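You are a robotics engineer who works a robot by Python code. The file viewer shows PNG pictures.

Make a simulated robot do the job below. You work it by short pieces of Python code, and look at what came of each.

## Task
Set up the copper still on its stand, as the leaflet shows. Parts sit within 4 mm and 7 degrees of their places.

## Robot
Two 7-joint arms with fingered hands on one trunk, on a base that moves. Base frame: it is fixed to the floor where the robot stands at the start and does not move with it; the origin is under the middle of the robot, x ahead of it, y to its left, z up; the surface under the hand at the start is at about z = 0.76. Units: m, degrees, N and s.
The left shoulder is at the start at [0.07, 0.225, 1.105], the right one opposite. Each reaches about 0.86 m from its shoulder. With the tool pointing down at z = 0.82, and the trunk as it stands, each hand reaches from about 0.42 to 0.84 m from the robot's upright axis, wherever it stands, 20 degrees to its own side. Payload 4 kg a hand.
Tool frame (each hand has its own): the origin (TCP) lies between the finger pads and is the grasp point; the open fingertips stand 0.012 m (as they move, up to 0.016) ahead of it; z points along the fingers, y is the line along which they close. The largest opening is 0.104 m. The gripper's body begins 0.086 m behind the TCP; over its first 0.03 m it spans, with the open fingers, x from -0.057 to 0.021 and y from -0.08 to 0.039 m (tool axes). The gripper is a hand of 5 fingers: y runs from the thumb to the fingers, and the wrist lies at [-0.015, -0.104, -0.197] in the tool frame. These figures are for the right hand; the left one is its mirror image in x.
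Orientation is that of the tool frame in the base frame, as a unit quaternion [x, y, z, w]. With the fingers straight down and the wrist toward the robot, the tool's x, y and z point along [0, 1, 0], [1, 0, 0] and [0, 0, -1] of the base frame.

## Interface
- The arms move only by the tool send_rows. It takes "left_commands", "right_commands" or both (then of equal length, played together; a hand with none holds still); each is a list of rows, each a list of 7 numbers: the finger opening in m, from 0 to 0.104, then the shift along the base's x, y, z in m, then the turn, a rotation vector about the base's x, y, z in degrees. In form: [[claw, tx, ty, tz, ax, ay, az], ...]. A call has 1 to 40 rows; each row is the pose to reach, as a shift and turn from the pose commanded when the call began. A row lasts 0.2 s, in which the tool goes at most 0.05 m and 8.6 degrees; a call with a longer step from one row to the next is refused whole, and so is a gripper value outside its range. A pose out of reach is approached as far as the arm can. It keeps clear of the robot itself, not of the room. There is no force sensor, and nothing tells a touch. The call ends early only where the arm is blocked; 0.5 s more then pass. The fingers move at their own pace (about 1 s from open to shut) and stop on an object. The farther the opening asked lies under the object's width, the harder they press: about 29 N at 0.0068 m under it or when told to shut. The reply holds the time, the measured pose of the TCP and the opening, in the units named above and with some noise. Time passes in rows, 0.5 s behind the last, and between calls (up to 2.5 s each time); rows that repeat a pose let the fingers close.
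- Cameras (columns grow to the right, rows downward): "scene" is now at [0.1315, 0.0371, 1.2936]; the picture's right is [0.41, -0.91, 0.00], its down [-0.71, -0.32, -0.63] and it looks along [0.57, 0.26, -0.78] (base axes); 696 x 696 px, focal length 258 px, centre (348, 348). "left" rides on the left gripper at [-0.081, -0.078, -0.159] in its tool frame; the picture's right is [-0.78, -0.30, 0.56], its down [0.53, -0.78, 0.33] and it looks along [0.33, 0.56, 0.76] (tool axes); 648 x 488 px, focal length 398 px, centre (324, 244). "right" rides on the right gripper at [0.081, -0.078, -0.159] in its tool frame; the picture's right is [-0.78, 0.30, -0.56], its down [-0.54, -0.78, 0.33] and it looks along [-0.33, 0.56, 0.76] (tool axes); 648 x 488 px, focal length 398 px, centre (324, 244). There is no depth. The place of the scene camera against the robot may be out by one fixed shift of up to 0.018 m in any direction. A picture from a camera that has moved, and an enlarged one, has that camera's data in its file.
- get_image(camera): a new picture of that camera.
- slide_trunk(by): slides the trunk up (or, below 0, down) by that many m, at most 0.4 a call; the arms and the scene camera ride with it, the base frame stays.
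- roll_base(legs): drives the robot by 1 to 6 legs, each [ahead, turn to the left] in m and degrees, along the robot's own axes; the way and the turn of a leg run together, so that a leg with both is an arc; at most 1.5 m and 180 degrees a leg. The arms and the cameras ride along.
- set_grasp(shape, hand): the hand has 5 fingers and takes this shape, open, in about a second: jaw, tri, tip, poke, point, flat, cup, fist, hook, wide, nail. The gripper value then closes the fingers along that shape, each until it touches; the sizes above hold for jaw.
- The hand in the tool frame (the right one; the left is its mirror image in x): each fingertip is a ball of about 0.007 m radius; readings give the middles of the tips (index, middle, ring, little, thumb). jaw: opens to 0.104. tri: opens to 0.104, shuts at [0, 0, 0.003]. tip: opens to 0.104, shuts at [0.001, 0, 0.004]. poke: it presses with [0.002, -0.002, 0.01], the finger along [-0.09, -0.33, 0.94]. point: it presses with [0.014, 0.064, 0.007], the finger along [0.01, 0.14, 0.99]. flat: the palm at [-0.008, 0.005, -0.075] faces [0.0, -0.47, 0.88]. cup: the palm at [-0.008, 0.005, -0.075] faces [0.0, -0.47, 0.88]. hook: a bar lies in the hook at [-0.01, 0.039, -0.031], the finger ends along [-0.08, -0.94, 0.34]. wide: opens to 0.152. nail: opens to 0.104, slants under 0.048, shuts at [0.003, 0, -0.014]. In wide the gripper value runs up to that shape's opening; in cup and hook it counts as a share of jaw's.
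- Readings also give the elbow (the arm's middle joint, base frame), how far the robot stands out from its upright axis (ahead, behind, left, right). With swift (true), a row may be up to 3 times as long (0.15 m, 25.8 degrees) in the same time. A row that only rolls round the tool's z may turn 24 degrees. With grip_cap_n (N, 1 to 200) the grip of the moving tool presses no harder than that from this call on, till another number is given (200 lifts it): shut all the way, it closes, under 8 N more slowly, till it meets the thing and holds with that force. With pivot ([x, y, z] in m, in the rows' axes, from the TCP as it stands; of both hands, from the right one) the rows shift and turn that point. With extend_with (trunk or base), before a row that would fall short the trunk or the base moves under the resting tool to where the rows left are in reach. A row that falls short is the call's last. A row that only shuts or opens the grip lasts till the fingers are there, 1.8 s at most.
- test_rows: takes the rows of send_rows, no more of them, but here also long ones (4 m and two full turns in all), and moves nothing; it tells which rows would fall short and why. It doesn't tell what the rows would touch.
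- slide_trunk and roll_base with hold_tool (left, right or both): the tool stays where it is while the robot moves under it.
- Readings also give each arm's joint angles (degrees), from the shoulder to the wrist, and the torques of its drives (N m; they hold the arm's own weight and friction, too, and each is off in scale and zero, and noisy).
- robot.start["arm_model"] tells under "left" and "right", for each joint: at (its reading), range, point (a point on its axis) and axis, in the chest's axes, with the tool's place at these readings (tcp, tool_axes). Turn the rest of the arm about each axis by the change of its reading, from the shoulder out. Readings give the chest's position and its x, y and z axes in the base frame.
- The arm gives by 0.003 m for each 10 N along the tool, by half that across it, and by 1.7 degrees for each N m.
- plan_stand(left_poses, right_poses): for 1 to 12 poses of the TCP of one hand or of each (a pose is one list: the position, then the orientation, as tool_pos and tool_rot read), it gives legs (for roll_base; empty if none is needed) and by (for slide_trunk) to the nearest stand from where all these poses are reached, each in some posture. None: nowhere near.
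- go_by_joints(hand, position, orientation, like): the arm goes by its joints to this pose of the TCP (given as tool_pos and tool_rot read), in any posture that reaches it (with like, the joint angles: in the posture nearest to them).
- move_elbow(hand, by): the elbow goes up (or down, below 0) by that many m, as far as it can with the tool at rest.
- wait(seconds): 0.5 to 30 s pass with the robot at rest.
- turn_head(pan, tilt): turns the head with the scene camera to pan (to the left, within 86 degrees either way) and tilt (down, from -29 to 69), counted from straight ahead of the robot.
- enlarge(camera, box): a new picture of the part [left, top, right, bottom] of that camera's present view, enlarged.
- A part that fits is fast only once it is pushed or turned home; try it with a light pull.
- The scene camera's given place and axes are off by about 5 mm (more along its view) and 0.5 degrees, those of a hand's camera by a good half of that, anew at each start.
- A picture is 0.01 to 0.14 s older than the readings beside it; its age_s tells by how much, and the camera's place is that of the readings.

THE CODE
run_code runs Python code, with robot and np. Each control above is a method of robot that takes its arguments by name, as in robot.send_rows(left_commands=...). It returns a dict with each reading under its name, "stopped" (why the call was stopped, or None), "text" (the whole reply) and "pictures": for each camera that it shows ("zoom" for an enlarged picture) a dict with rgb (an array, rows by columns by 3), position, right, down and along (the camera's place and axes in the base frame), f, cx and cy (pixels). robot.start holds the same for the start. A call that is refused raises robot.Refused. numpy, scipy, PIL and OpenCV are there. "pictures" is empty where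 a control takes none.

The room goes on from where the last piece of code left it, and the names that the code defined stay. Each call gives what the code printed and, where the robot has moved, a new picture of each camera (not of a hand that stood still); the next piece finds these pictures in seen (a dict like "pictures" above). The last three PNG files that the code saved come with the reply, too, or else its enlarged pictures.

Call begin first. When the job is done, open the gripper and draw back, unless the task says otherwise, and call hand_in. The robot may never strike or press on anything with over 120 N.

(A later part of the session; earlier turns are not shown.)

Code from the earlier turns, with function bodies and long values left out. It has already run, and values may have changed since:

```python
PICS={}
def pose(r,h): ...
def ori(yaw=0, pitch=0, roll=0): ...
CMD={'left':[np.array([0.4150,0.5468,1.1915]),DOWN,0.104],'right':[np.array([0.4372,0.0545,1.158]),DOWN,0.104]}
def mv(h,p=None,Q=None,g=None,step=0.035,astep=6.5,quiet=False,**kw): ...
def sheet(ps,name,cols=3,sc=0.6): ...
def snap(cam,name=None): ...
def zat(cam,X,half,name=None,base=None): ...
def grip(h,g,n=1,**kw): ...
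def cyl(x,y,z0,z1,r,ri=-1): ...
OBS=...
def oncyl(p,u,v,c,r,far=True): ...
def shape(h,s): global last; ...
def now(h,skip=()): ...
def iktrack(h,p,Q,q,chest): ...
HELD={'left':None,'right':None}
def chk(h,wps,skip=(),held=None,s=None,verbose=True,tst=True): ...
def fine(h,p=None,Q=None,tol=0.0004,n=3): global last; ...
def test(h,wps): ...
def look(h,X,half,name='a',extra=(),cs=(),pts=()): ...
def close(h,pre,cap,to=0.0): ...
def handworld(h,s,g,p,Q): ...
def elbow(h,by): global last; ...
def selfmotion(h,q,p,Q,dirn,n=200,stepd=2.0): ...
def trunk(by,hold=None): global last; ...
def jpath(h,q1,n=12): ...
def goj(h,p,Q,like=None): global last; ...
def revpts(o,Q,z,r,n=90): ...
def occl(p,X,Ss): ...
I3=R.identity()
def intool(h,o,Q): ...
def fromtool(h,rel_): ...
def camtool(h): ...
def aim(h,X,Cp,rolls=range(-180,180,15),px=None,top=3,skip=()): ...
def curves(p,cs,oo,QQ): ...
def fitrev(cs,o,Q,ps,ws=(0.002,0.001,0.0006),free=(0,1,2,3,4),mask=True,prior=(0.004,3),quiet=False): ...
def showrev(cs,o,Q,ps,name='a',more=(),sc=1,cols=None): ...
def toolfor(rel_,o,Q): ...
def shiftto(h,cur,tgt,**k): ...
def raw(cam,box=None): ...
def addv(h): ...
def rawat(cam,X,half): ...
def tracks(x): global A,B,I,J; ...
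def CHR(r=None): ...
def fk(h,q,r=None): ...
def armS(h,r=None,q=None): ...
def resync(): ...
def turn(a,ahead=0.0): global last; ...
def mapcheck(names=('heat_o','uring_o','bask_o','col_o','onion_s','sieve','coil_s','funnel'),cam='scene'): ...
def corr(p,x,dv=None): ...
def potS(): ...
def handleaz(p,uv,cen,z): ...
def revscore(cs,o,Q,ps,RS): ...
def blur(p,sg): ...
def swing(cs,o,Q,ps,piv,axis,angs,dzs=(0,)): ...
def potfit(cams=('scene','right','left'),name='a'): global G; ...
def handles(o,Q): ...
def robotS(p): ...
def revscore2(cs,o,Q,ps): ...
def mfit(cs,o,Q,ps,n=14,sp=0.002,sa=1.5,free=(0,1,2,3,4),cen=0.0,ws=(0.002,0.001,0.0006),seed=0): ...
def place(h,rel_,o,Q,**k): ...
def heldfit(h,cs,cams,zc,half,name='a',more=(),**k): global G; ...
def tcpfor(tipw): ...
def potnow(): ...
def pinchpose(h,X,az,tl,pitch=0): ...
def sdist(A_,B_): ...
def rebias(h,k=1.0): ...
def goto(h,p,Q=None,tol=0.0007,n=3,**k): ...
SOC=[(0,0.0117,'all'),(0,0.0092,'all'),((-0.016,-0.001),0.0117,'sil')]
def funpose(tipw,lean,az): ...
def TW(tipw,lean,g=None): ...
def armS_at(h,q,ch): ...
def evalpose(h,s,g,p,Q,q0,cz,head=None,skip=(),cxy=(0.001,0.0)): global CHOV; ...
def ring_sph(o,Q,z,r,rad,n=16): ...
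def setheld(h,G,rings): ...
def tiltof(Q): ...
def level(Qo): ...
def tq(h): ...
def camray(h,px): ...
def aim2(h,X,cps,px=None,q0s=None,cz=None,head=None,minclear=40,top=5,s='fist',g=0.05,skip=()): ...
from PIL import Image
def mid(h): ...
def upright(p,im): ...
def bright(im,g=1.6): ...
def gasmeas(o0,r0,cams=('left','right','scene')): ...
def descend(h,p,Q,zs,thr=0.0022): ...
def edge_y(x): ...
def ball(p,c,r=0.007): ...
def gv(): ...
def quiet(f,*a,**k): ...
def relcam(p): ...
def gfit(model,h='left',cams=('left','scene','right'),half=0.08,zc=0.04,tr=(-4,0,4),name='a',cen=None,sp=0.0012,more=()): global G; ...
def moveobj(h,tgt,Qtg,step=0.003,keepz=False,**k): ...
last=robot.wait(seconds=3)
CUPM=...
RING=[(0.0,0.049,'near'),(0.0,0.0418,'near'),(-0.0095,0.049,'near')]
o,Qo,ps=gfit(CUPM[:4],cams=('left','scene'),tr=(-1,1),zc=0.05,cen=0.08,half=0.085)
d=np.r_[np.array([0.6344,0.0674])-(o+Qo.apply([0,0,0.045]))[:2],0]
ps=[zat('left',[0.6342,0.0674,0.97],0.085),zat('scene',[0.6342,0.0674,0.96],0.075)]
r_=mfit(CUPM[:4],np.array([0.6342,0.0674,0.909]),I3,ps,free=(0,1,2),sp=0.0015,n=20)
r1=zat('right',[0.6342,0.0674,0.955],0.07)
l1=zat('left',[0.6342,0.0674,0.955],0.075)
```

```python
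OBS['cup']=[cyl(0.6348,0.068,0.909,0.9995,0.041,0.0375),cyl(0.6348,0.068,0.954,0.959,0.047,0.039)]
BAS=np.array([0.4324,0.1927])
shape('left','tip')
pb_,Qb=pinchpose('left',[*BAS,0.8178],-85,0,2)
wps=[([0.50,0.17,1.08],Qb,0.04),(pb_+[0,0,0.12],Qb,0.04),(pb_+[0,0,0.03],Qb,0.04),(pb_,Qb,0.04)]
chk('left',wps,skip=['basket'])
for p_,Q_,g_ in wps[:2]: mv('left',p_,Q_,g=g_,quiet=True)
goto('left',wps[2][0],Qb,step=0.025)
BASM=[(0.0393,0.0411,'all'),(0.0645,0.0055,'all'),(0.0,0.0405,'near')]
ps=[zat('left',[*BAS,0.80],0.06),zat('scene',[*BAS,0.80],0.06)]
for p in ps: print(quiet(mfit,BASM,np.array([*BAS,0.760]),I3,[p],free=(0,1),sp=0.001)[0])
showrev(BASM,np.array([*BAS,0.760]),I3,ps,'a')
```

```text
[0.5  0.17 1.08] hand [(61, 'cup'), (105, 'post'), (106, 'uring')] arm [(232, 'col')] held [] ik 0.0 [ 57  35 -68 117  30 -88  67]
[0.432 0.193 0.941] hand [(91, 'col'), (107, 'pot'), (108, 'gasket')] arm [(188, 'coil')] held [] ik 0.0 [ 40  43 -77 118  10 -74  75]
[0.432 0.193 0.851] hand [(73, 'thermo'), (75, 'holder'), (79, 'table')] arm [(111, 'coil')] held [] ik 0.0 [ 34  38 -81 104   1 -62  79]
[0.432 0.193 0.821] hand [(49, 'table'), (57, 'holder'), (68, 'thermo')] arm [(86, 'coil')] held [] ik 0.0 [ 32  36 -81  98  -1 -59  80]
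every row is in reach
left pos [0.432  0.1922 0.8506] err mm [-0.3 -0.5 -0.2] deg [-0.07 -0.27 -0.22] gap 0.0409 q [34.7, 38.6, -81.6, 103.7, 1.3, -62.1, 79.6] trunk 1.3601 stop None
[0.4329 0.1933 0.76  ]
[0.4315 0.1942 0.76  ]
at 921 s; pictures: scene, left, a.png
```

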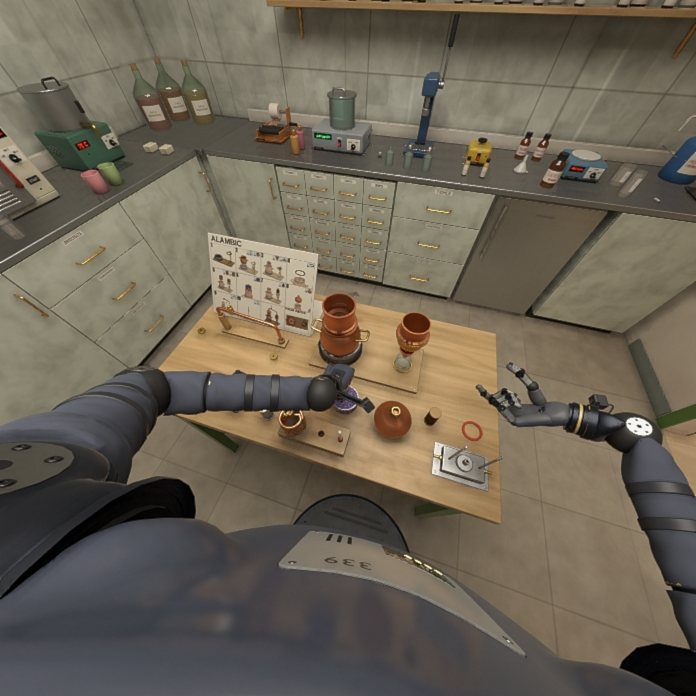

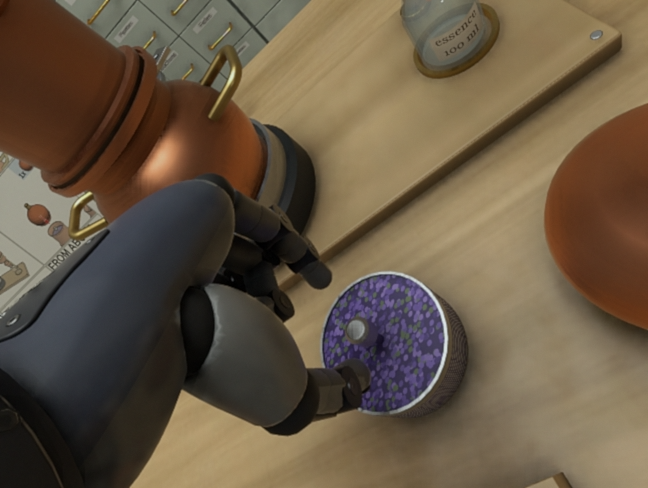

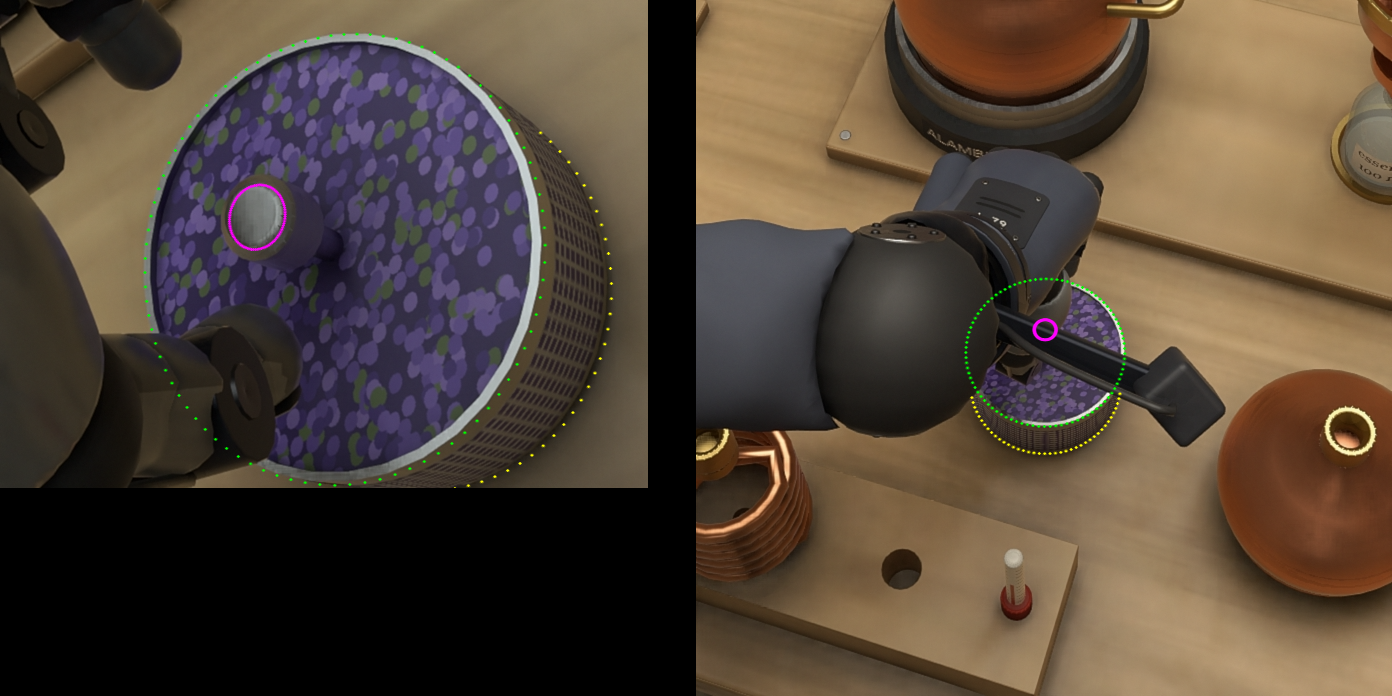

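```python
BAS=np.array([0.4326,0.1932])
pb_,Qb=pinchpose('left',[*BAS,0.8175],-85,0,2)
goto('left',pb_,Qb,step=0.012)
print(mid('left'), Qb.inv().apply(np.r_[BAS,0.8175]-mid('left')))
close('left',0.02,8)
mv('left',CMD['left'][0]+[0,0,0.016],step=0.005)
G=intool('left',np.array([*BAS,0.775]),I3)
BASM=[(0.0393,0.0408,'all'),(0.0645,0.0052,'all'),(0.0,0.040,'near'),((0.003,0.036),0.0405,'sil')]
o,Qo,ps=gfit(BASM,cams=('left','scene'),tr=(-1.5,1.5),zc=0.035,cen=0.057,half=0.065)
bas_obs=OBS.pop('basket')
setheld('left',G,[(0.003,0.038,0.003),(0.037,0.038,0.003)])
pt,Qt=toolfor(G,np.array([0.6052,0.290,1.012]),level(Qo))
wps=[([0.44,0.2,1.08],Qb,0),(pt+[0,0,0.015],Qt,0),(pt,Qt,0),(pt-[0,0,0.075],Qt,0)]
chk('left',wps)
```

```text
left pos [0.4333 0.1928 0.8215] err mm [ 0.8 -0.4  1. ] deg [-0.07 -0.27 -0.22] gap 0.0409 q [32.5, 36.6, -81.5, 98.1, -1.4, -58.2, 80.6] trunk 1.3601 stop None
[0.4333 0.1927 0.8181] [ 0.0005 -0.0007  0.0006]
left pos [0.4333 0.1926 0.8211] err mm [ 0.8 -0.6  0.6] deg [-0.07 -0.27 -0.22] gap 0.0101 q [32.5, 36.6, -81.6, 98.0, -1.4, -58.1, 80.6] trunk 1.3601 stop None
[[-0.0007, 0.011, 0.0036], [0.008, -0.0028, -0.058], [0.0254, -0.0062, -0.0655], [0.0375, -0.006, -0.0693], [0.0002, -0.0126, 0.0027]]
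left pos [0.4338 0.1928 0.8364] err mm [ 1.3 -0.4 -0.1] deg [-0.07 -0.27 -0.22] gap 0.0101 q [33.1, 37.7, -80.9, 101.0, -0.1, -60.2, 79.6] trunk 1.3601 stop None
fit [5.56, 5.55, 5.28, 5.25] [0.433  0.1919 0.774 ] [-0.1  3. ] [-0.0007 -0.0034  0.0623]
[0.44 0.2  1.08] hand [(81, 'thermo'), (83, 'pot'), (84, 'table')] arm [(115, 'coil')] held [(30, 'table'), (48, 'holder')] ik 0.0 [ 53  45 -68 130  30 -89  70]
[0.606 0.288 1.089] hand [(74, 'col'), (141, 'sieve'), (145, 'gasket')] arm [(241, 'col')] held [(21, 'col'), (88, 'sieve')] ik 0.0 [ 63  39 -66  93  40 -71  46]
[0.606 0.288 1.074] hand [(69, 'col'), (127, 'sieve'), (136, 'gasket')] arm [(227, 'col')] held [(12, 'col'), (80, 'sieve')] ik 0.0 [ 62  39 -66  93  39 -70  46]
[0.606 0.288 0.999] hand [(13, 'col'), (52, 'sieve'), (65, 'gasket')] arm [(154, 'col')] held [(1, 'col'), (8, 'gasket')] ik 0.0 [ 56  37 -69  87  33 -61  48]
every row is in reach
at 930 s; pictures: scene, left, a.png
```

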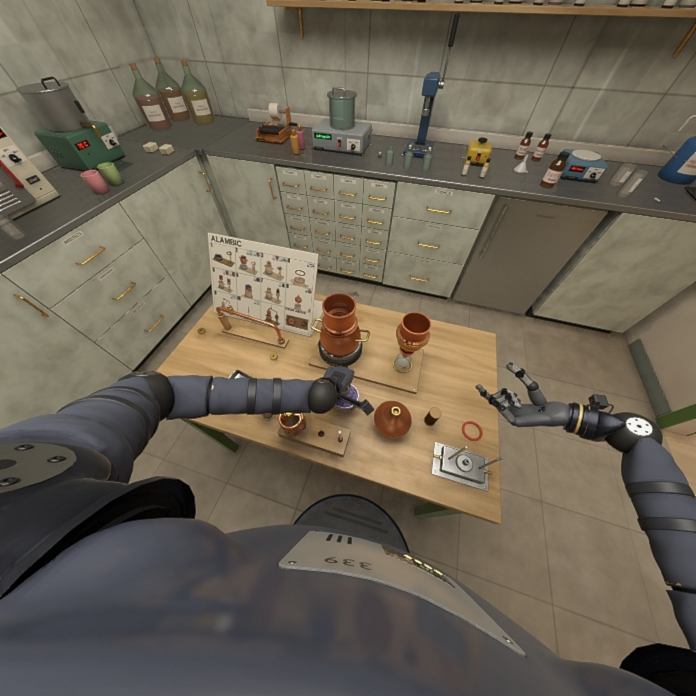

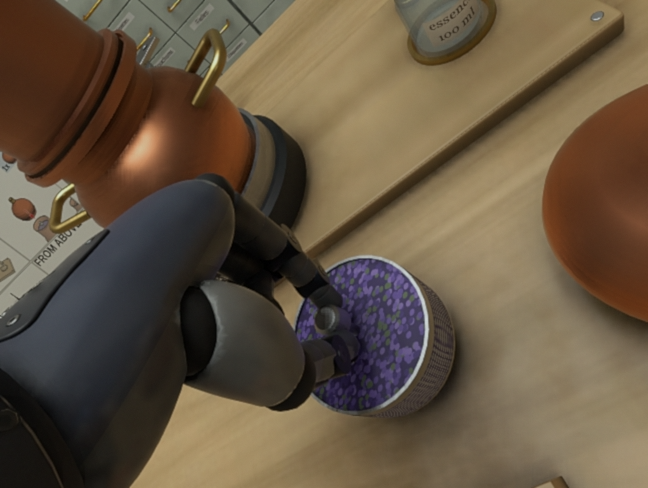

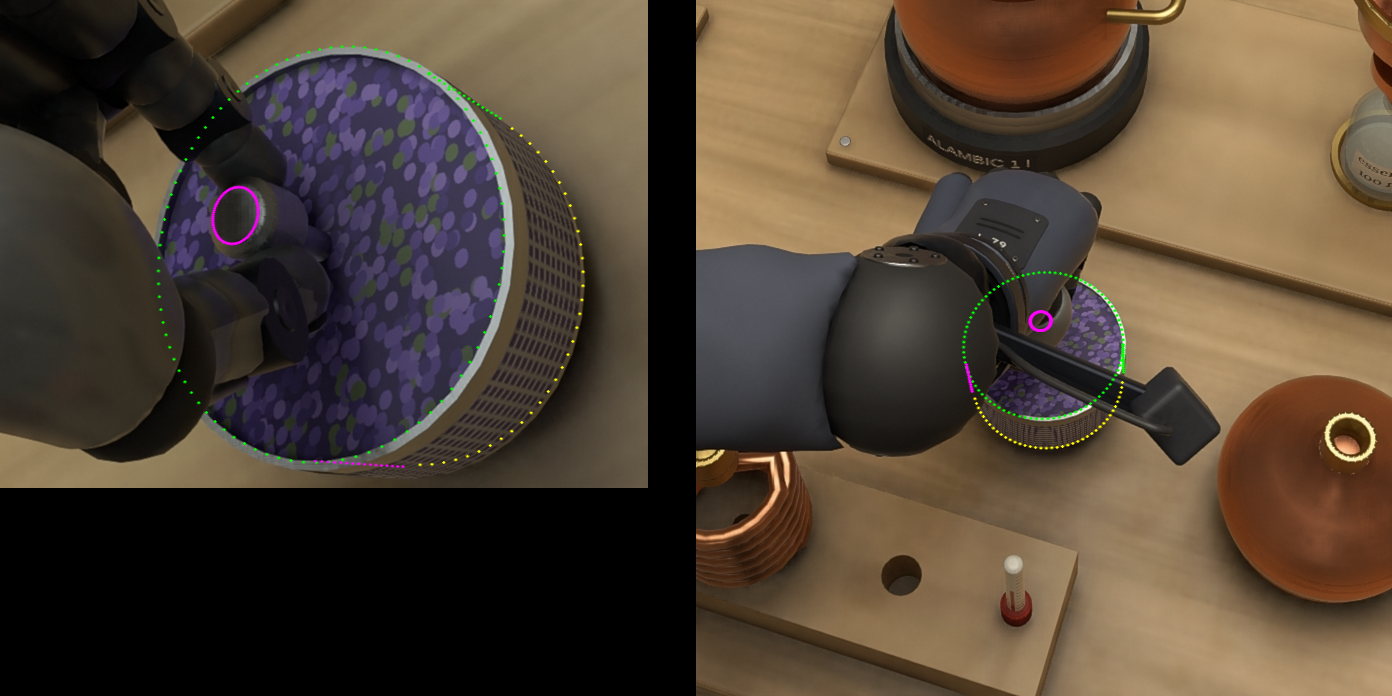

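```python
G=intool('left',np.array([0.4335,0.1925,0.774]),I3)
pt,Qt=toolfor(G,np.array([0.6052,0.290,1.011]),I3)
mv('left',[0.44,0.2,1.08],Qb,step=0.025,quiet=True)
mv('left',pt+[0,0,0.015],Qt,step=0.022,quiet=True)
goto('left',pt,Qt,step=0.008,n=2)
o,Qo,ps=gfit(BASM,cams=('left','scene','right'),tr=(-2,0,2),zc=0.015,cen=0.057,half=0.08)
TOP=[(0.0,0.05,'all'),(0.0,0.045,'all')]
for p in ps[:2]: print(p['cam'],'col',quiet(mfit,TOP,np.array([0.6052,0.290,1.0015]),I3,[p],free=(0,1),sp=0.001)[0],'bas',quiet(mfit,BASM,o,Qo,[p],free=(0,1),sp=0.001)[0])
```

```text
left pos [0.6056 0.2908 1.0739] err mm [0.1 0.5 0.5] deg [-0.   -0.    0.08] gap 0.0101 q [61.2, 40.2, -64.8, 92.3, 41.5, -67.2, 45.9] trunk 1.3598 stop None
fit [5.06, 5.04, 5.04, 5.0, 5.0] [0.6044 0.289  1.0125] [-0.5  0.7] [-0.0016 -0.0038  0.0613]
left col [0.6055 0.2914 1.0015] bas [0.6043 0.289  1.0125]
scene col [0.6059 0.291  1.0015] bas [0.6053 0.2886 1.0125]
at 938 s; pictures: scene, left, a.png
```

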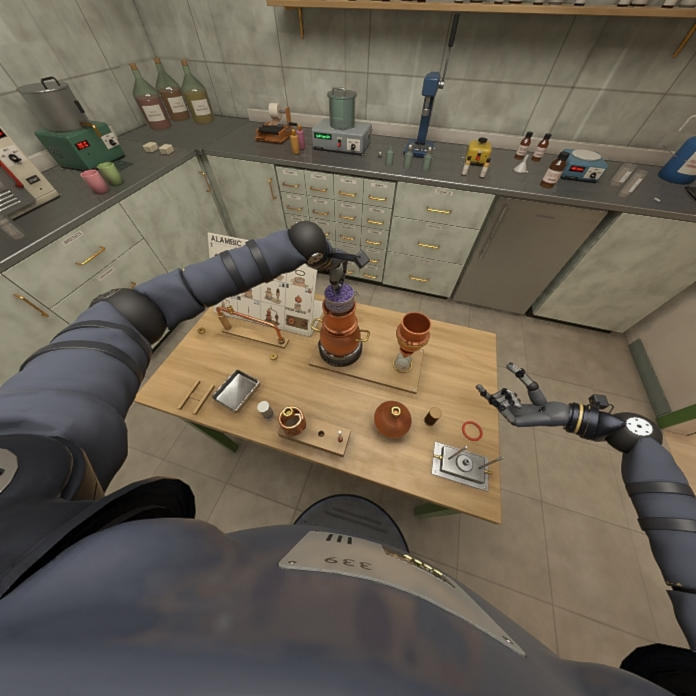

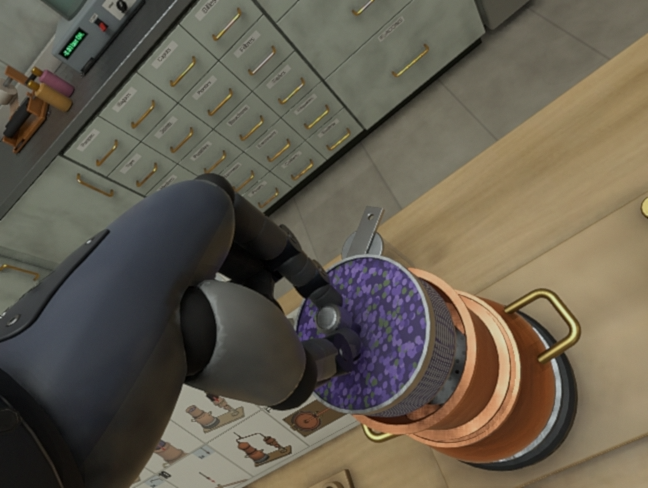

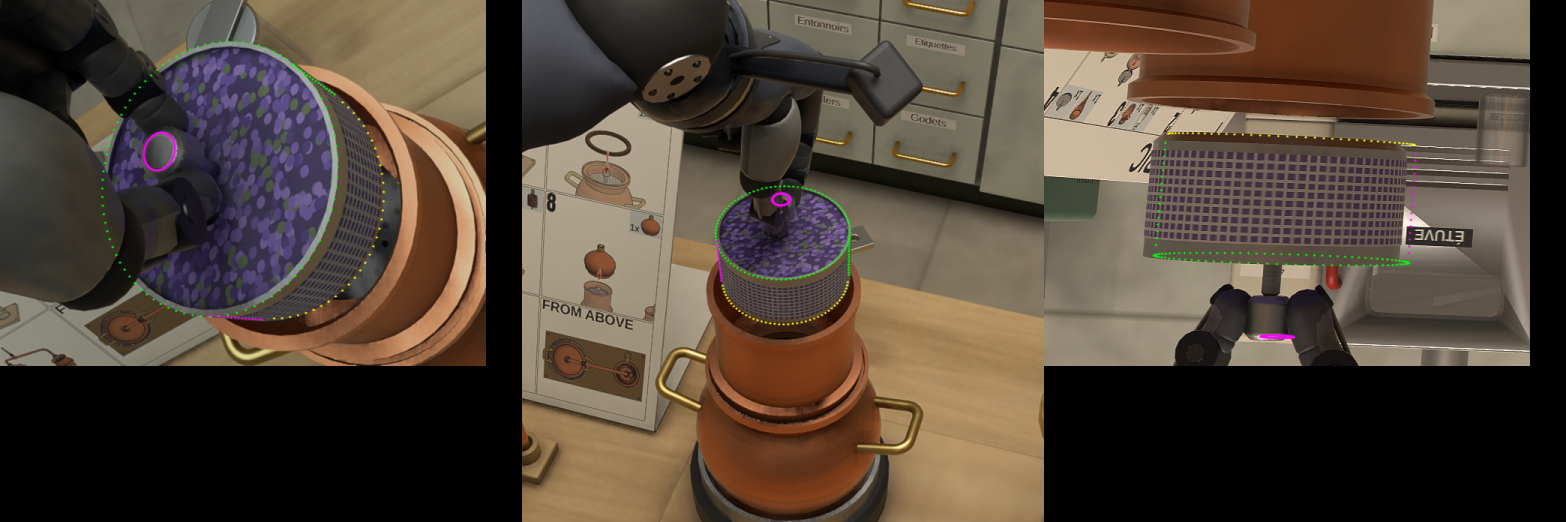

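```python
pc_=CMD['left'][0]+[0.0008,0.0013,0]
mv('left',pc_,step=0.003,quiet=True)
mv('left',pc_-[0,0,0.03],step=0.006); print(np.round(tq('left'),1))
mv('left',pc_-[0,0,0.055],step=0.006); print(np.round(tq('left'),1))
o,Qo,ps=gfit(BASM[:2],cams=('left','scene'),tr=(-1,1),zc=0.045,cen=0.057,half=0.07)
for dz in [0.061,0.064,0.067,0.070,0.073,0.076,0.079]:
    z0=pose(last,'left')[0][2]
    mv('left',pc_-[0,0,dz],step=0.003,quiet=True); P=pose(last,'left')[0]
    print(dz,np.round((P-CMD['left'][0])*1000,1),np.round(tq('left'),1),round(fromtool('left',G)[0][2],4),last['left_finger_gap'])
    if z0-P[2]<0.0013: break
```

```text
left pos [0.6065 0.292  1.0421] err mm [ 0.2  0.4 -1.3] deg [-0.01  0.16  0.08] gap 0.0102 q [59.3, 39.8, -66.7, 90.1, 39.5, -63.5, 46.8] trunk 1.3597 stop None
[15.9  3.   9.1  2.3 -0.6  0.9 -0. ]
left pos [0.6063 0.291  1.0166] err mm [-0.  -0.6 -1.8] deg [-0.01  0.16  0.08] gap 0.0102 q [56.9, 39.0, -67.2, 88.5, 37.3, -60.9, 47.5] trunk 1.3597 stop None
[16.   4.3  9.   2.9 -0.6  0.8  0. ]
fit [5.52, 5.5, 5.34, 5.32] [0.6047 0.2875 0.9566] [-0.3  0.7] [-0.0033 -0.0041  0.0599]
0.061 [-0.4 -1.2 -0.8] [15.7  3.3  8.9  2.4 -0.5  0.9 -0. ] 0.9516 0.0102
0.064 [ 0.3 -0.4 -1.3] [16.   3.5  8.9  2.6 -0.6  0.9  0.1] 0.9481 0.0102
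0.067 [ 0.2  0.3 -1.4] [16.6  3.2  9.   2.6 -0.5  0.8 -0. ] 0.945 0.0102
0.07 [ 0.4 -0.9  0.6] [15.7  3.6  8.3  2.1 -0.4  0.6 -0. ] 0.944 0.0105
at 945 s; pictures: scene, left, a.png
```

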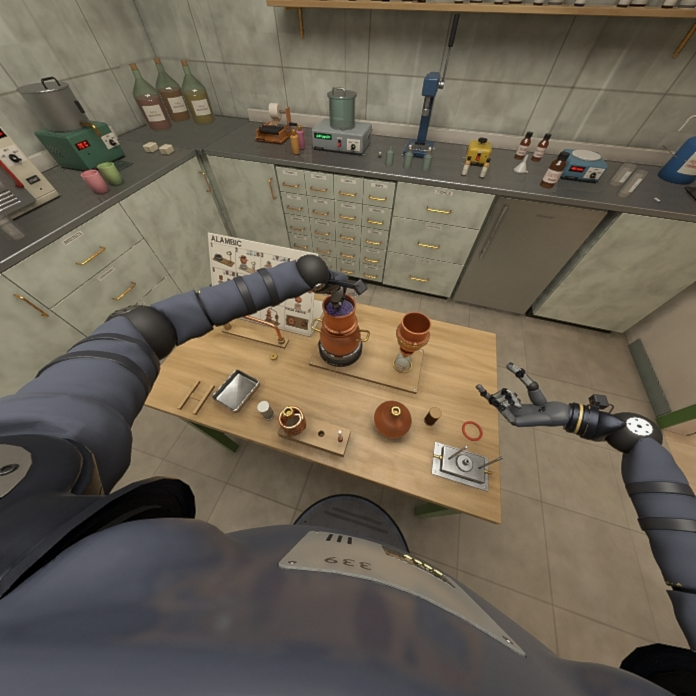

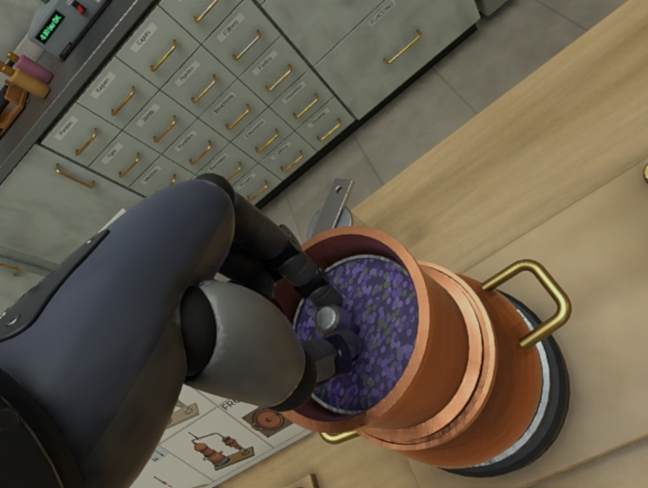

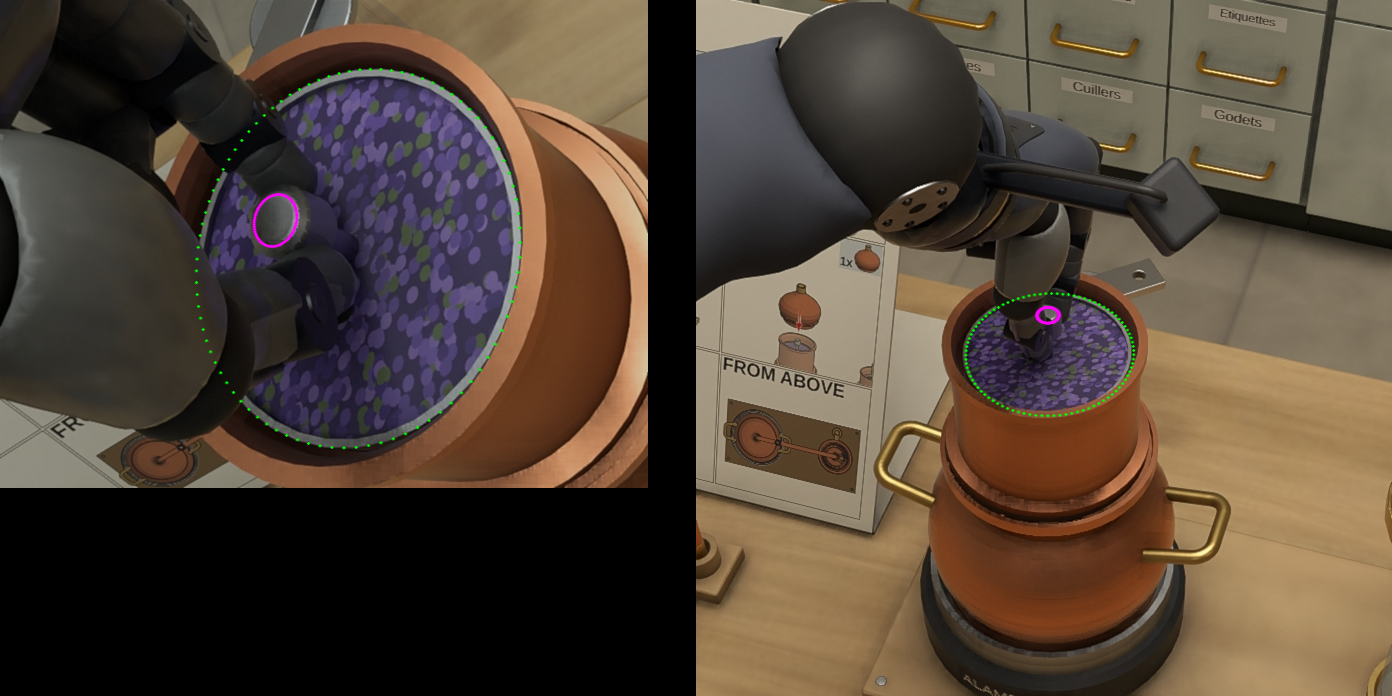

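```python
mv('left',CMD['left'][0]+[0,0,0.0035],quiet=True)
mv('left',CMD['left'][0]+[0.0003,0.0025,0])
o,Qo,ps=gfit(BASM[:2],cams=('left','scene'),tr=(-1,1),zc=0.045,cen=0.057,half=0.07)
for p in ps[:2]: print(p['cam'],'col',quiet(mfit,TOP,np.array([0.6052,0.290,1.0015]),I3,[p],free=(0,1),sp=0.001)[0],'bas',quiet(mfit,BASM[:2],o,Qo,[p],free=(0,1),sp=0.001)[0])
```

```text
left pos [0.607  0.2944 1.0044] err mm [ 0.4  0.3 -2.5] deg [-0.01  0.16  0.  ] gap 0.0105 q [55.9, 38.7, -67.2, 87.1, 36.6, -59.4, 47.2] trunk 1.3597 stop None
fit [4.84, 4.84, 4.84, 4.84] [0.6045 0.2918 0.947 ] [0.1 0. ] [-0.0023 -0.0048  0.0573]
left col [0.6059 0.2914 1.0015] bas [0.6045 0.2919 0.947 ]
scene col [0.6062 0.291  1.0015] bas [0.6047 0.2919 0.947 ]
at 946 s; pictures: scene, a.png
```

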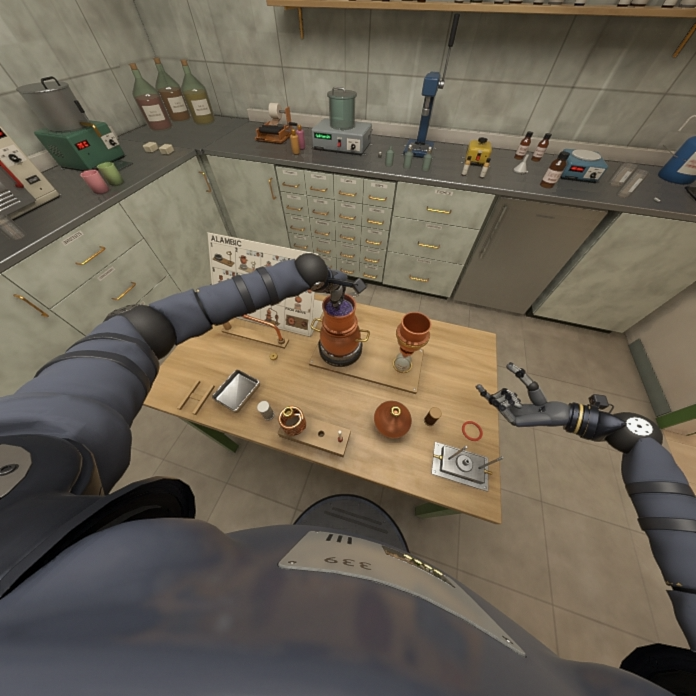

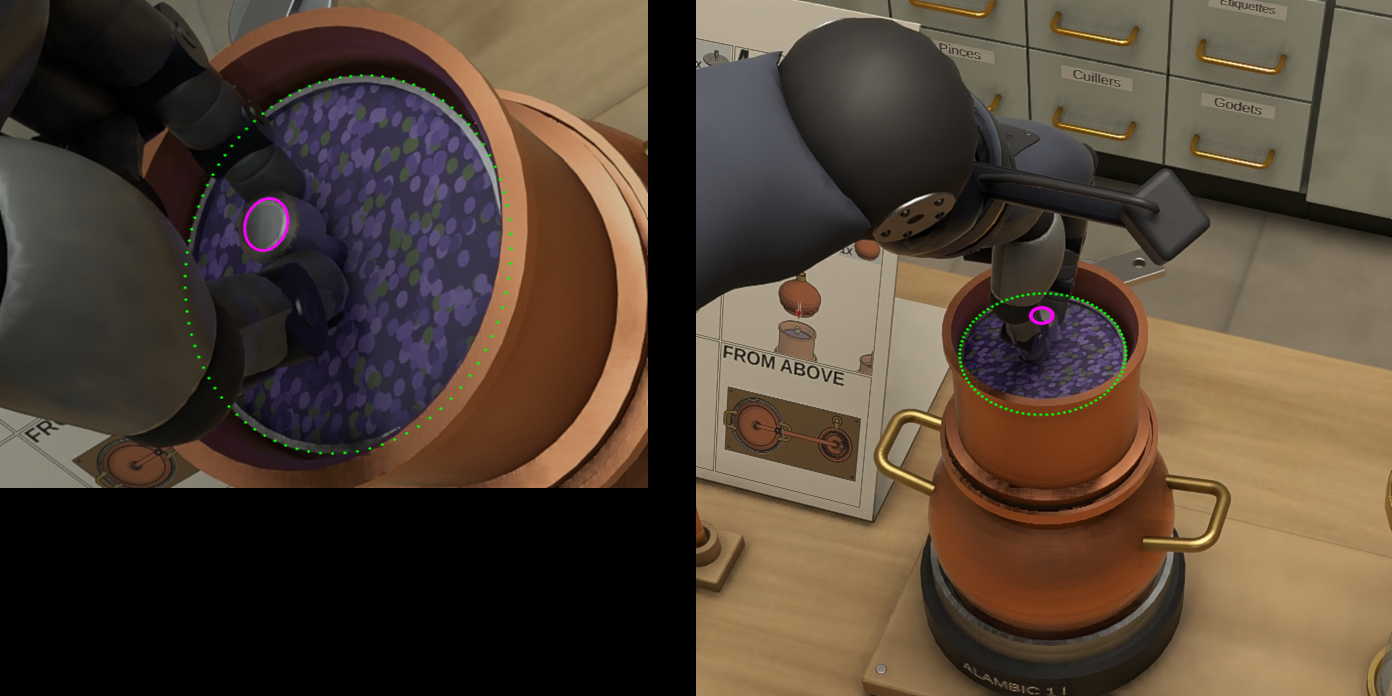

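```python
mv('left',CMD['left'][0]+[0.001,-0.001,-0.003],step=0.002); print(np.round(tq('left'),1))
mv('left',CMD['left'][0]+[0,0,-0.0025],step=0.002); print(np.round(tq('left'),1))
mv('left',CMD['left'][0]+[0,0,0.001],quiet=True)
grip('left',0.008,n=1,grip_cap_n=3); grip('left',0.018,n=1); grip('left',0.032,n=1)
HELD['left']=None
mv('left',CMD['left'][0]+[0,0,0.03],step=0.01,quiet=True)
mv('left',CMD['left'][0]+[-0.02,0.04,0.035],step=0.02)
ps=[zat('left',[0.6055,0.2905,0.995],0.075),zat('scene',[0.6055,0.2905,0.99],0.07)]
r_=mfit(BASM[:2],np.array([0.6055,0.2905,0.944]),I3,ps,sp=0.0015,n=20,cen=0.04); print(tiltof(r_[1]))
r2=mfit(TOP,np.array([0.6052,0.290,1.0015]),I3,ps,free=(0,1,2),sp=0.001)
showrev(BASM[:2],r_[0],r_[1],ps,'a')
```

```text
left pos [0.6081 0.2917 1.0033] err mm [ 0.5 -1.4 -0.6] deg [-0.08  0.08 -0.  ] gap 0.0105 q [55.8, 38.4, -67.3, 86.6, 36.4, -59.0, 47.1] trunk 1.3597 stop None
[15.7  4.7  8.4  2.5 -0.4  0.7 -0. ]
left pos [0.6082 0.2917 1.0028] err mm [ 0.6 -1.4  1.4] deg [-0.08 -0.08 -0.  ] gap 0.0106 q [55.7, 38.3, -67.2, 86.5, 36.3, -58.9, 47.1] trunk 1.3598 stop None
[13.9  3.7  7.   2.2 -0.3  0.3 -0. ]
left pos [0.5866 0.3334 1.0666] err mm [-1.   0.3 -0.8] deg [-0.08  0.08 -0.  ] gap 0.0312 q [59.5, 46.9, -64.4, 94.3, 44.3, -63.3, 43.3] trunk 1.3612 stop None
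7.349 [0.6055 0.2911 0.9449] axis [-0.0067 -0.0045]
7.348 [0.6055 0.2911 0.945 ] axis [-0.0063 -0.0046]
7.348 [0.6055 0.2911 0.945 ] axis [-0.0063 -0.0046]
[-0.4 -0.3]
6.3 [0.6052 0.2903 1.0026] axis [0. 0.]
6.299 [0.6052 0.2903 1.0026] axis [0. 0.]
6.299 [0.6052 0.2903 1.0026] axis [0. 0.]
at 955 s; pictures: scene, left, a.png
```

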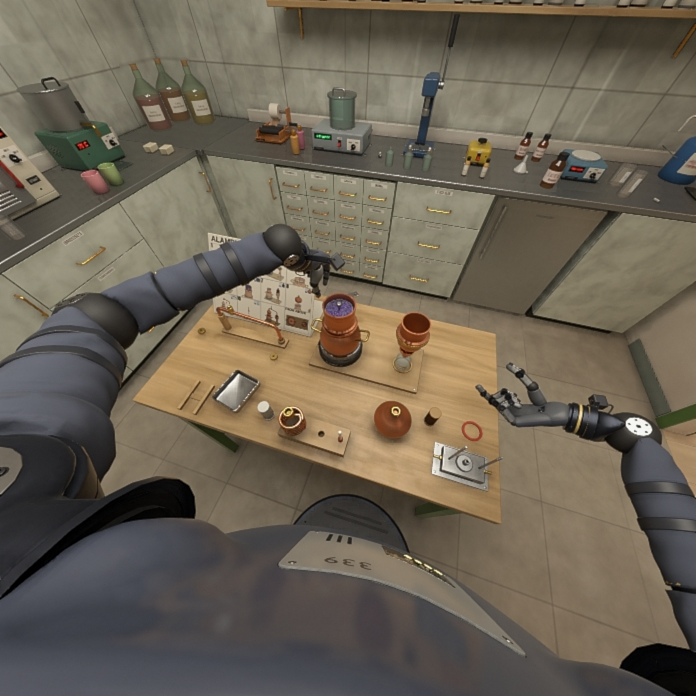

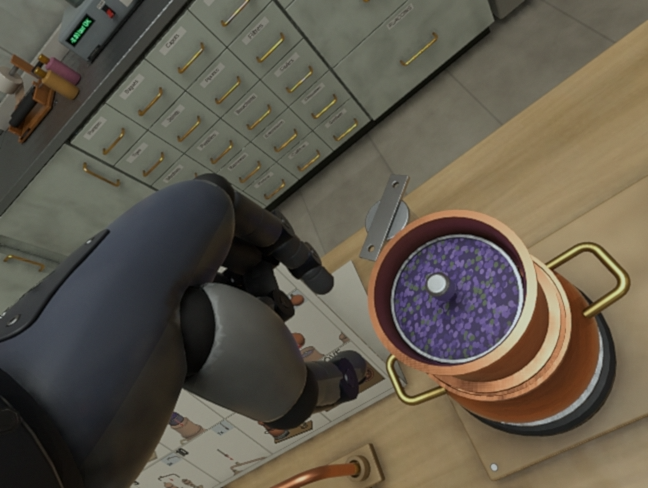

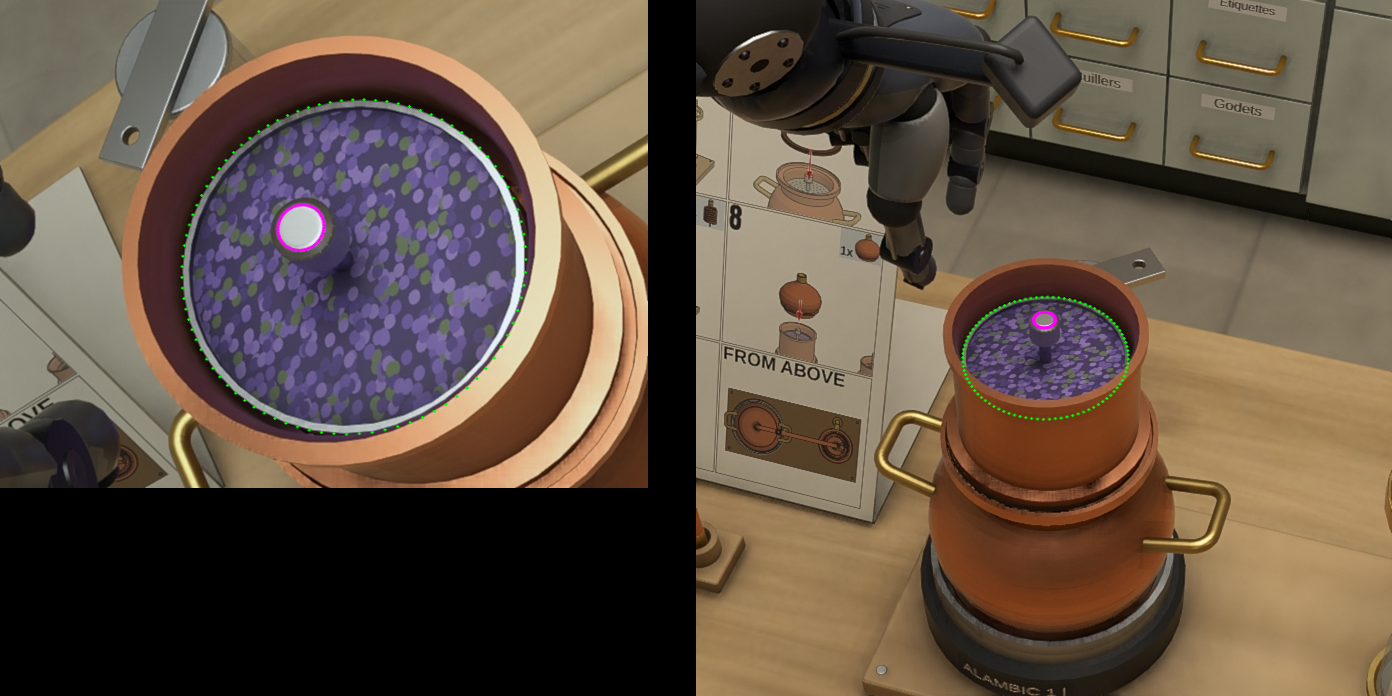

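```python
OBS['basket']=[cyl(0.6055,0.291,0.945,1.01,0.007)]
CO=np.array([0.2932,0.2907])
for yaw in [-30,-15,0,15]:
    Q=ori(yaw,1)
    for cz in [1.36,1.42]:
        q,err,mg,chd,ca,el=evalpose('left','tri',0.04,[*CO,0.897],Q,[25,60,-60,115,20,-40,50],cz,skip=['coil'])
        q2,err2,mg2,chd2,ca2,el2=evalpose('left','tri',0.02,[0.635,0.068,1.14],Q,[60,15,-70,75,35,-65,45],cz,skip=['coil'])
        print(yaw,cz,round(err,4),np.round(q),round(mg),chd[:2],np.round(el,2),'|',round(err2,4),np.round(q2),round(mg2))
shape('left','tri')
Qo_=ori(0,1)
wps=[([0.45,0.30,1.06],Qo_,0.045),([*(CO+[0.0,0.02]),1.0],Qo_,0.045),([*CO,0.935],Qo_,0.045),([*CO,0.897],Qo_,0.045)]
chk('left',wps,skip=['coil'])
```

```text
-30 1.36 0.0 [ 13.  73. -65. 123.  19. -27.  36.] 21 [(85, 'white'), (95, 'holder')] [0.02 0.55 1.25] | 0.0 [ 75.  15. -71.  77.  60. -65.  20.] 38
-30 1.42 0.0 [ 11.  66. -66. 112.  13. -22.  37.] 32 [(85, 'white'), (95, 'holder')] [0.02 0.53 1.27] | 0.0 [ 68.  15. -71.  75.  55. -61.  19.] 38
-15 1.36 0.0 [  6.  71. -59. 126.   3. -38.  58.] 18 [(90, 'white'), (95, 'holder')] [0.01 0.54 1.24] | 0.0 [ 76.  14. -74.  80.  50. -70.  41.] 37
-15 1.42 0.0 [  3.  63. -60. 115.  -3. -33.  59.] 29 [(90, 'white'), (95, 'holder')] [0.01 0.52 1.26] | 0.0 [ 69.  13. -73.  78.  44. -66.  40.] 36
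0 1.36 0.0 [  1.  66. -56. 128.  -4. -52.  72.] 16 [(89, 'white'), (95, 'holder')] [0.   0.53 1.21] | 0.0 [ 78.  12. -78.  80.  45. -77.  59.] 35
0 1.42 0.0 [ -2.  59. -56. 117. -10. -46.  72.] 27 [(89, 'white'), (95, 'holder')] [-0.    0.51  1.24] | 0.0 [ 70.  11. -76.  78.  37. -74.  58.] 34
15 1.36 0.0 [ -2.  60. -53. 129.  -8. -66.  80.] 15 [(83, 'white'), (95, 'holder')] [-0.    0.51  1.18] | 0.0 [ 82.   8. -82.  77.  44. -84.  75.] 31
15 1.42 0.0 [ -5.  54. -53. 118. -14. -59.  81.] 26 [(83, 'white'), (95, 'holder')] [-0.01  0.49  1.21] | 0.0 [ 72.   7. -79.  75.  34. -82.  73.] 30
[0.45 0.3  1.06] hand [(51, 'basket'), (52, 'col'), (121, 'sieve')] arm [(232, 'col')] held [] ik 0.0 [ 50  62 -65 124  39 -66  55]
[0.293 0.311 1.   ] hand [(96, 'col'), (131, 'basket'), (142, 'gasket')] arm [(292, 'col')] held [] ik 0.0 [ 29  83 -73 143  10 -55  76]
[0.293 0.291 0.935] hand [(117, 'white'), (132, 'holder'), (134, 'thermo')] arm [(273, 'white')] held [] ik 0.0 [ 23  73 -77 134  -2 -56  80]
[0.293 0.291 0.897] hand [(90, 'white'), (94, 'holder'), (122, 'thermo')] arm [(238, 'white')] held [] ik 0.0 [ 21  69 -78 128  -7 -53  82]
every row is in reach
at 957 s; pictures: scene, left
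```

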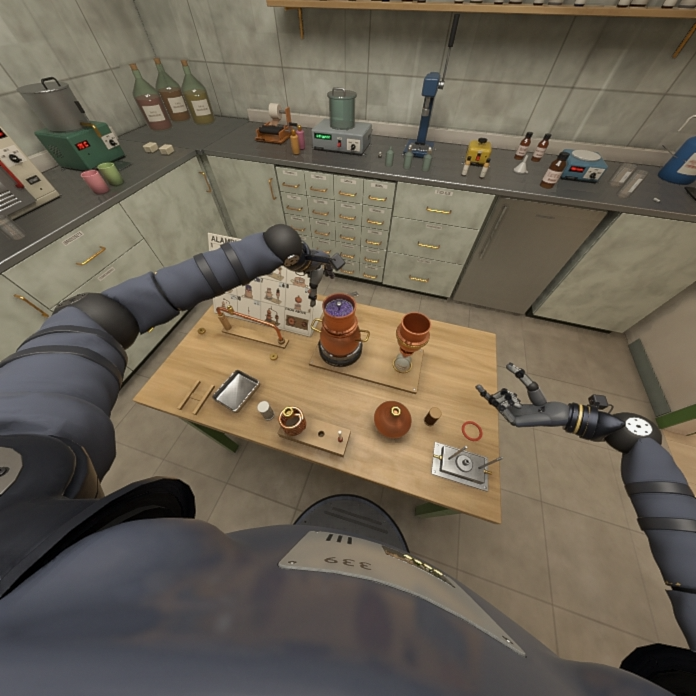

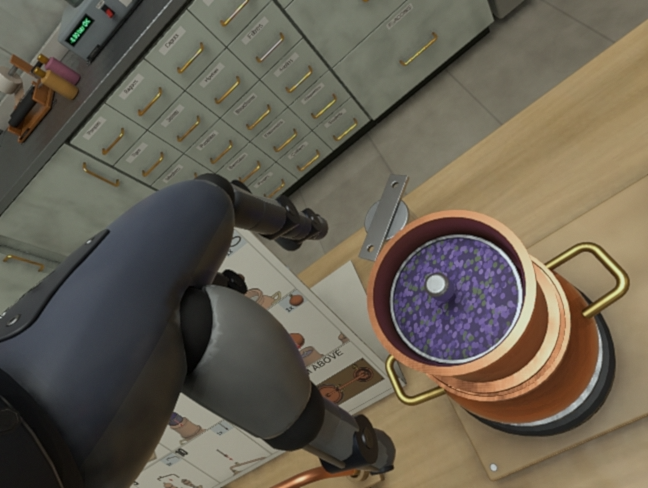

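```python
import inspect
print(OBS.keys())
print(SOC)
p=snap('scene')
```

```text
dict_keys(['table', 'board', 'heater', 'sring', 'uring', 'post', 'leaflet', 'jar', 'white', 'brown', 'fixture', 'tray', 'holder', 'nuts', 'rack', 'onion', 'coil', 'thermo', 'pipe', 'prack', 'bottle', 'pot', 'funnel', 'sieve', 'gasket', 'red', 'col', 'cup', 'basket'])
[(0, 0.0117, 'all'), (0, 0.0092, 'all'), ((-0.016, -0.001), 0.0117, 'sil')]
at 959 s; pictures: none, as the robot has not moved
```

```python
print(list(PICS.keys()))
import glob
print(sorted(glob.glob('*.png')))
p=snap('scene','s_now')
```

```text
['s_rings', 's_pot', 's_holder', 's_ring', 's_col', 's_cup', 'tmp', 'a', 'b', 'c', 'leaf.png', 'stand.png']
['a.png', 'b.png', 'c.png', 'leaf.png.png', 's.png', 's_col.png', 's_cup.png', 's_holder.png', 's_pot.png', 's_ring.png', 's_rings.png', 'stand.png.png']
at 961 s; pictures: s_now.png
```

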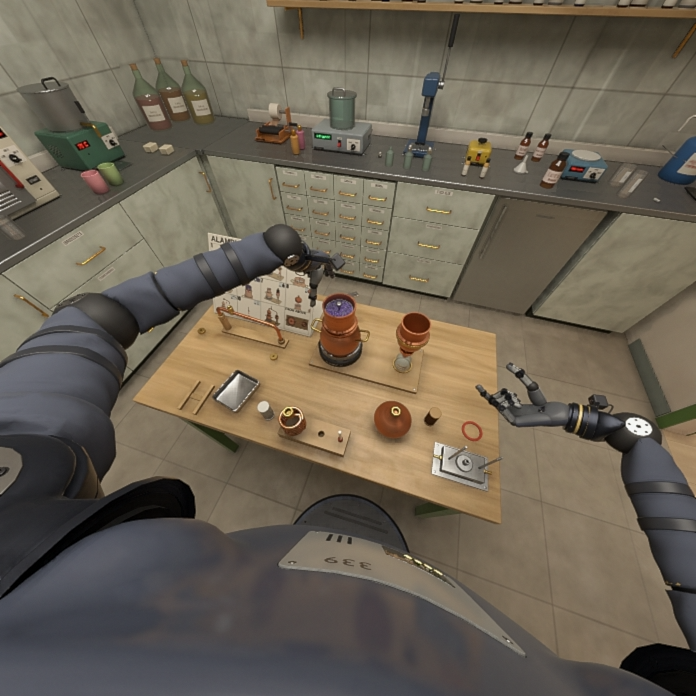

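View leaf.png.png

```text
The path leaf.png.png is not an absolute path, it should start with `/`. Maybe you meant /leaf.png.png?
```

```python
import os; print(os.getcwd())
a=zat('scene',[0.2932,0.2907,0.85],0.09)
b=zat('scene',[0.43,0.036,0.82],0.09)
sheet([a,b],'a',cols=2,sc=1)
Image.fromarray(PICS['leaf.png']['rgb']).save('b.png')
print(last['text'])
```

```text
/workdir/runs/start0
clock: 955.8
left_tool_pos: [0.5868, 0.333, 1.0661]
left_tool_rot: [0.677, 0.736, 0.013, 0.014]
left_finger_gap: 0.0936
left_shape: tri
left_fingertips: [[-0.0079, 0.053, 0.0042], [0.0091, 0.0548, 0.0043], [0.0248, -0.0073, -0.0546], [0.0353, -0.0079, -0.0622], [-0.0002, -0.058, 0.0006]]
left_joint angles: [59.5, 46.8, -64.4, 94.3, 44.2, -63.3, 43.3]
left_joint torques: [14.87, 4.56, 9.03, 2.13, -0.48, 0.79, 0.01]
left_elbow: [0.2036, 0.4909, 1.247]
right_tool_pos: [0.5181, -0.14, 1.0316]
right_tool_rot: [-0.566, 0.267, 0.02, 0.78]
right_finger_gap: 0.0714
right_shape: tip
right_fingertips: [[0.0002, 0.0408, 0.0037], [-0.0088, -0.0039, -0.0474], [-0.025, -0.0067, -0.0546], [-0.0358, -0.0083, -0.0623], [-0.0002, -0.0426, 0.0035]]
right_joint angles: [0.2, 40.3, -5.4, 93.0, 108.4, -68.9, 125.2]
right_joint torques: [8.55, 8.85, 4.73, 4.11, 0.96, 0.11, 0.08]
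right_elbow: [0.1609, -0.4169, 1.1084]
trunk travel left (down, up): [-0.855, 0.085]
robot x, y, heading: [0.0004, 0.0016, 9.1]
stands out: [0.708, 0.27, 0.531, 0.507]
chest position: [0.0001, -0.0001, 1.3612]
chest axes: [[0.9874, 0.1585, -0.0002], [-0.1585, 0.9874, 0.0], [0.0002, 0.0, 1.0]]
head pan, tilt: [15.1, 55.1]
at 964 s; pictures: a.png, b.png
```

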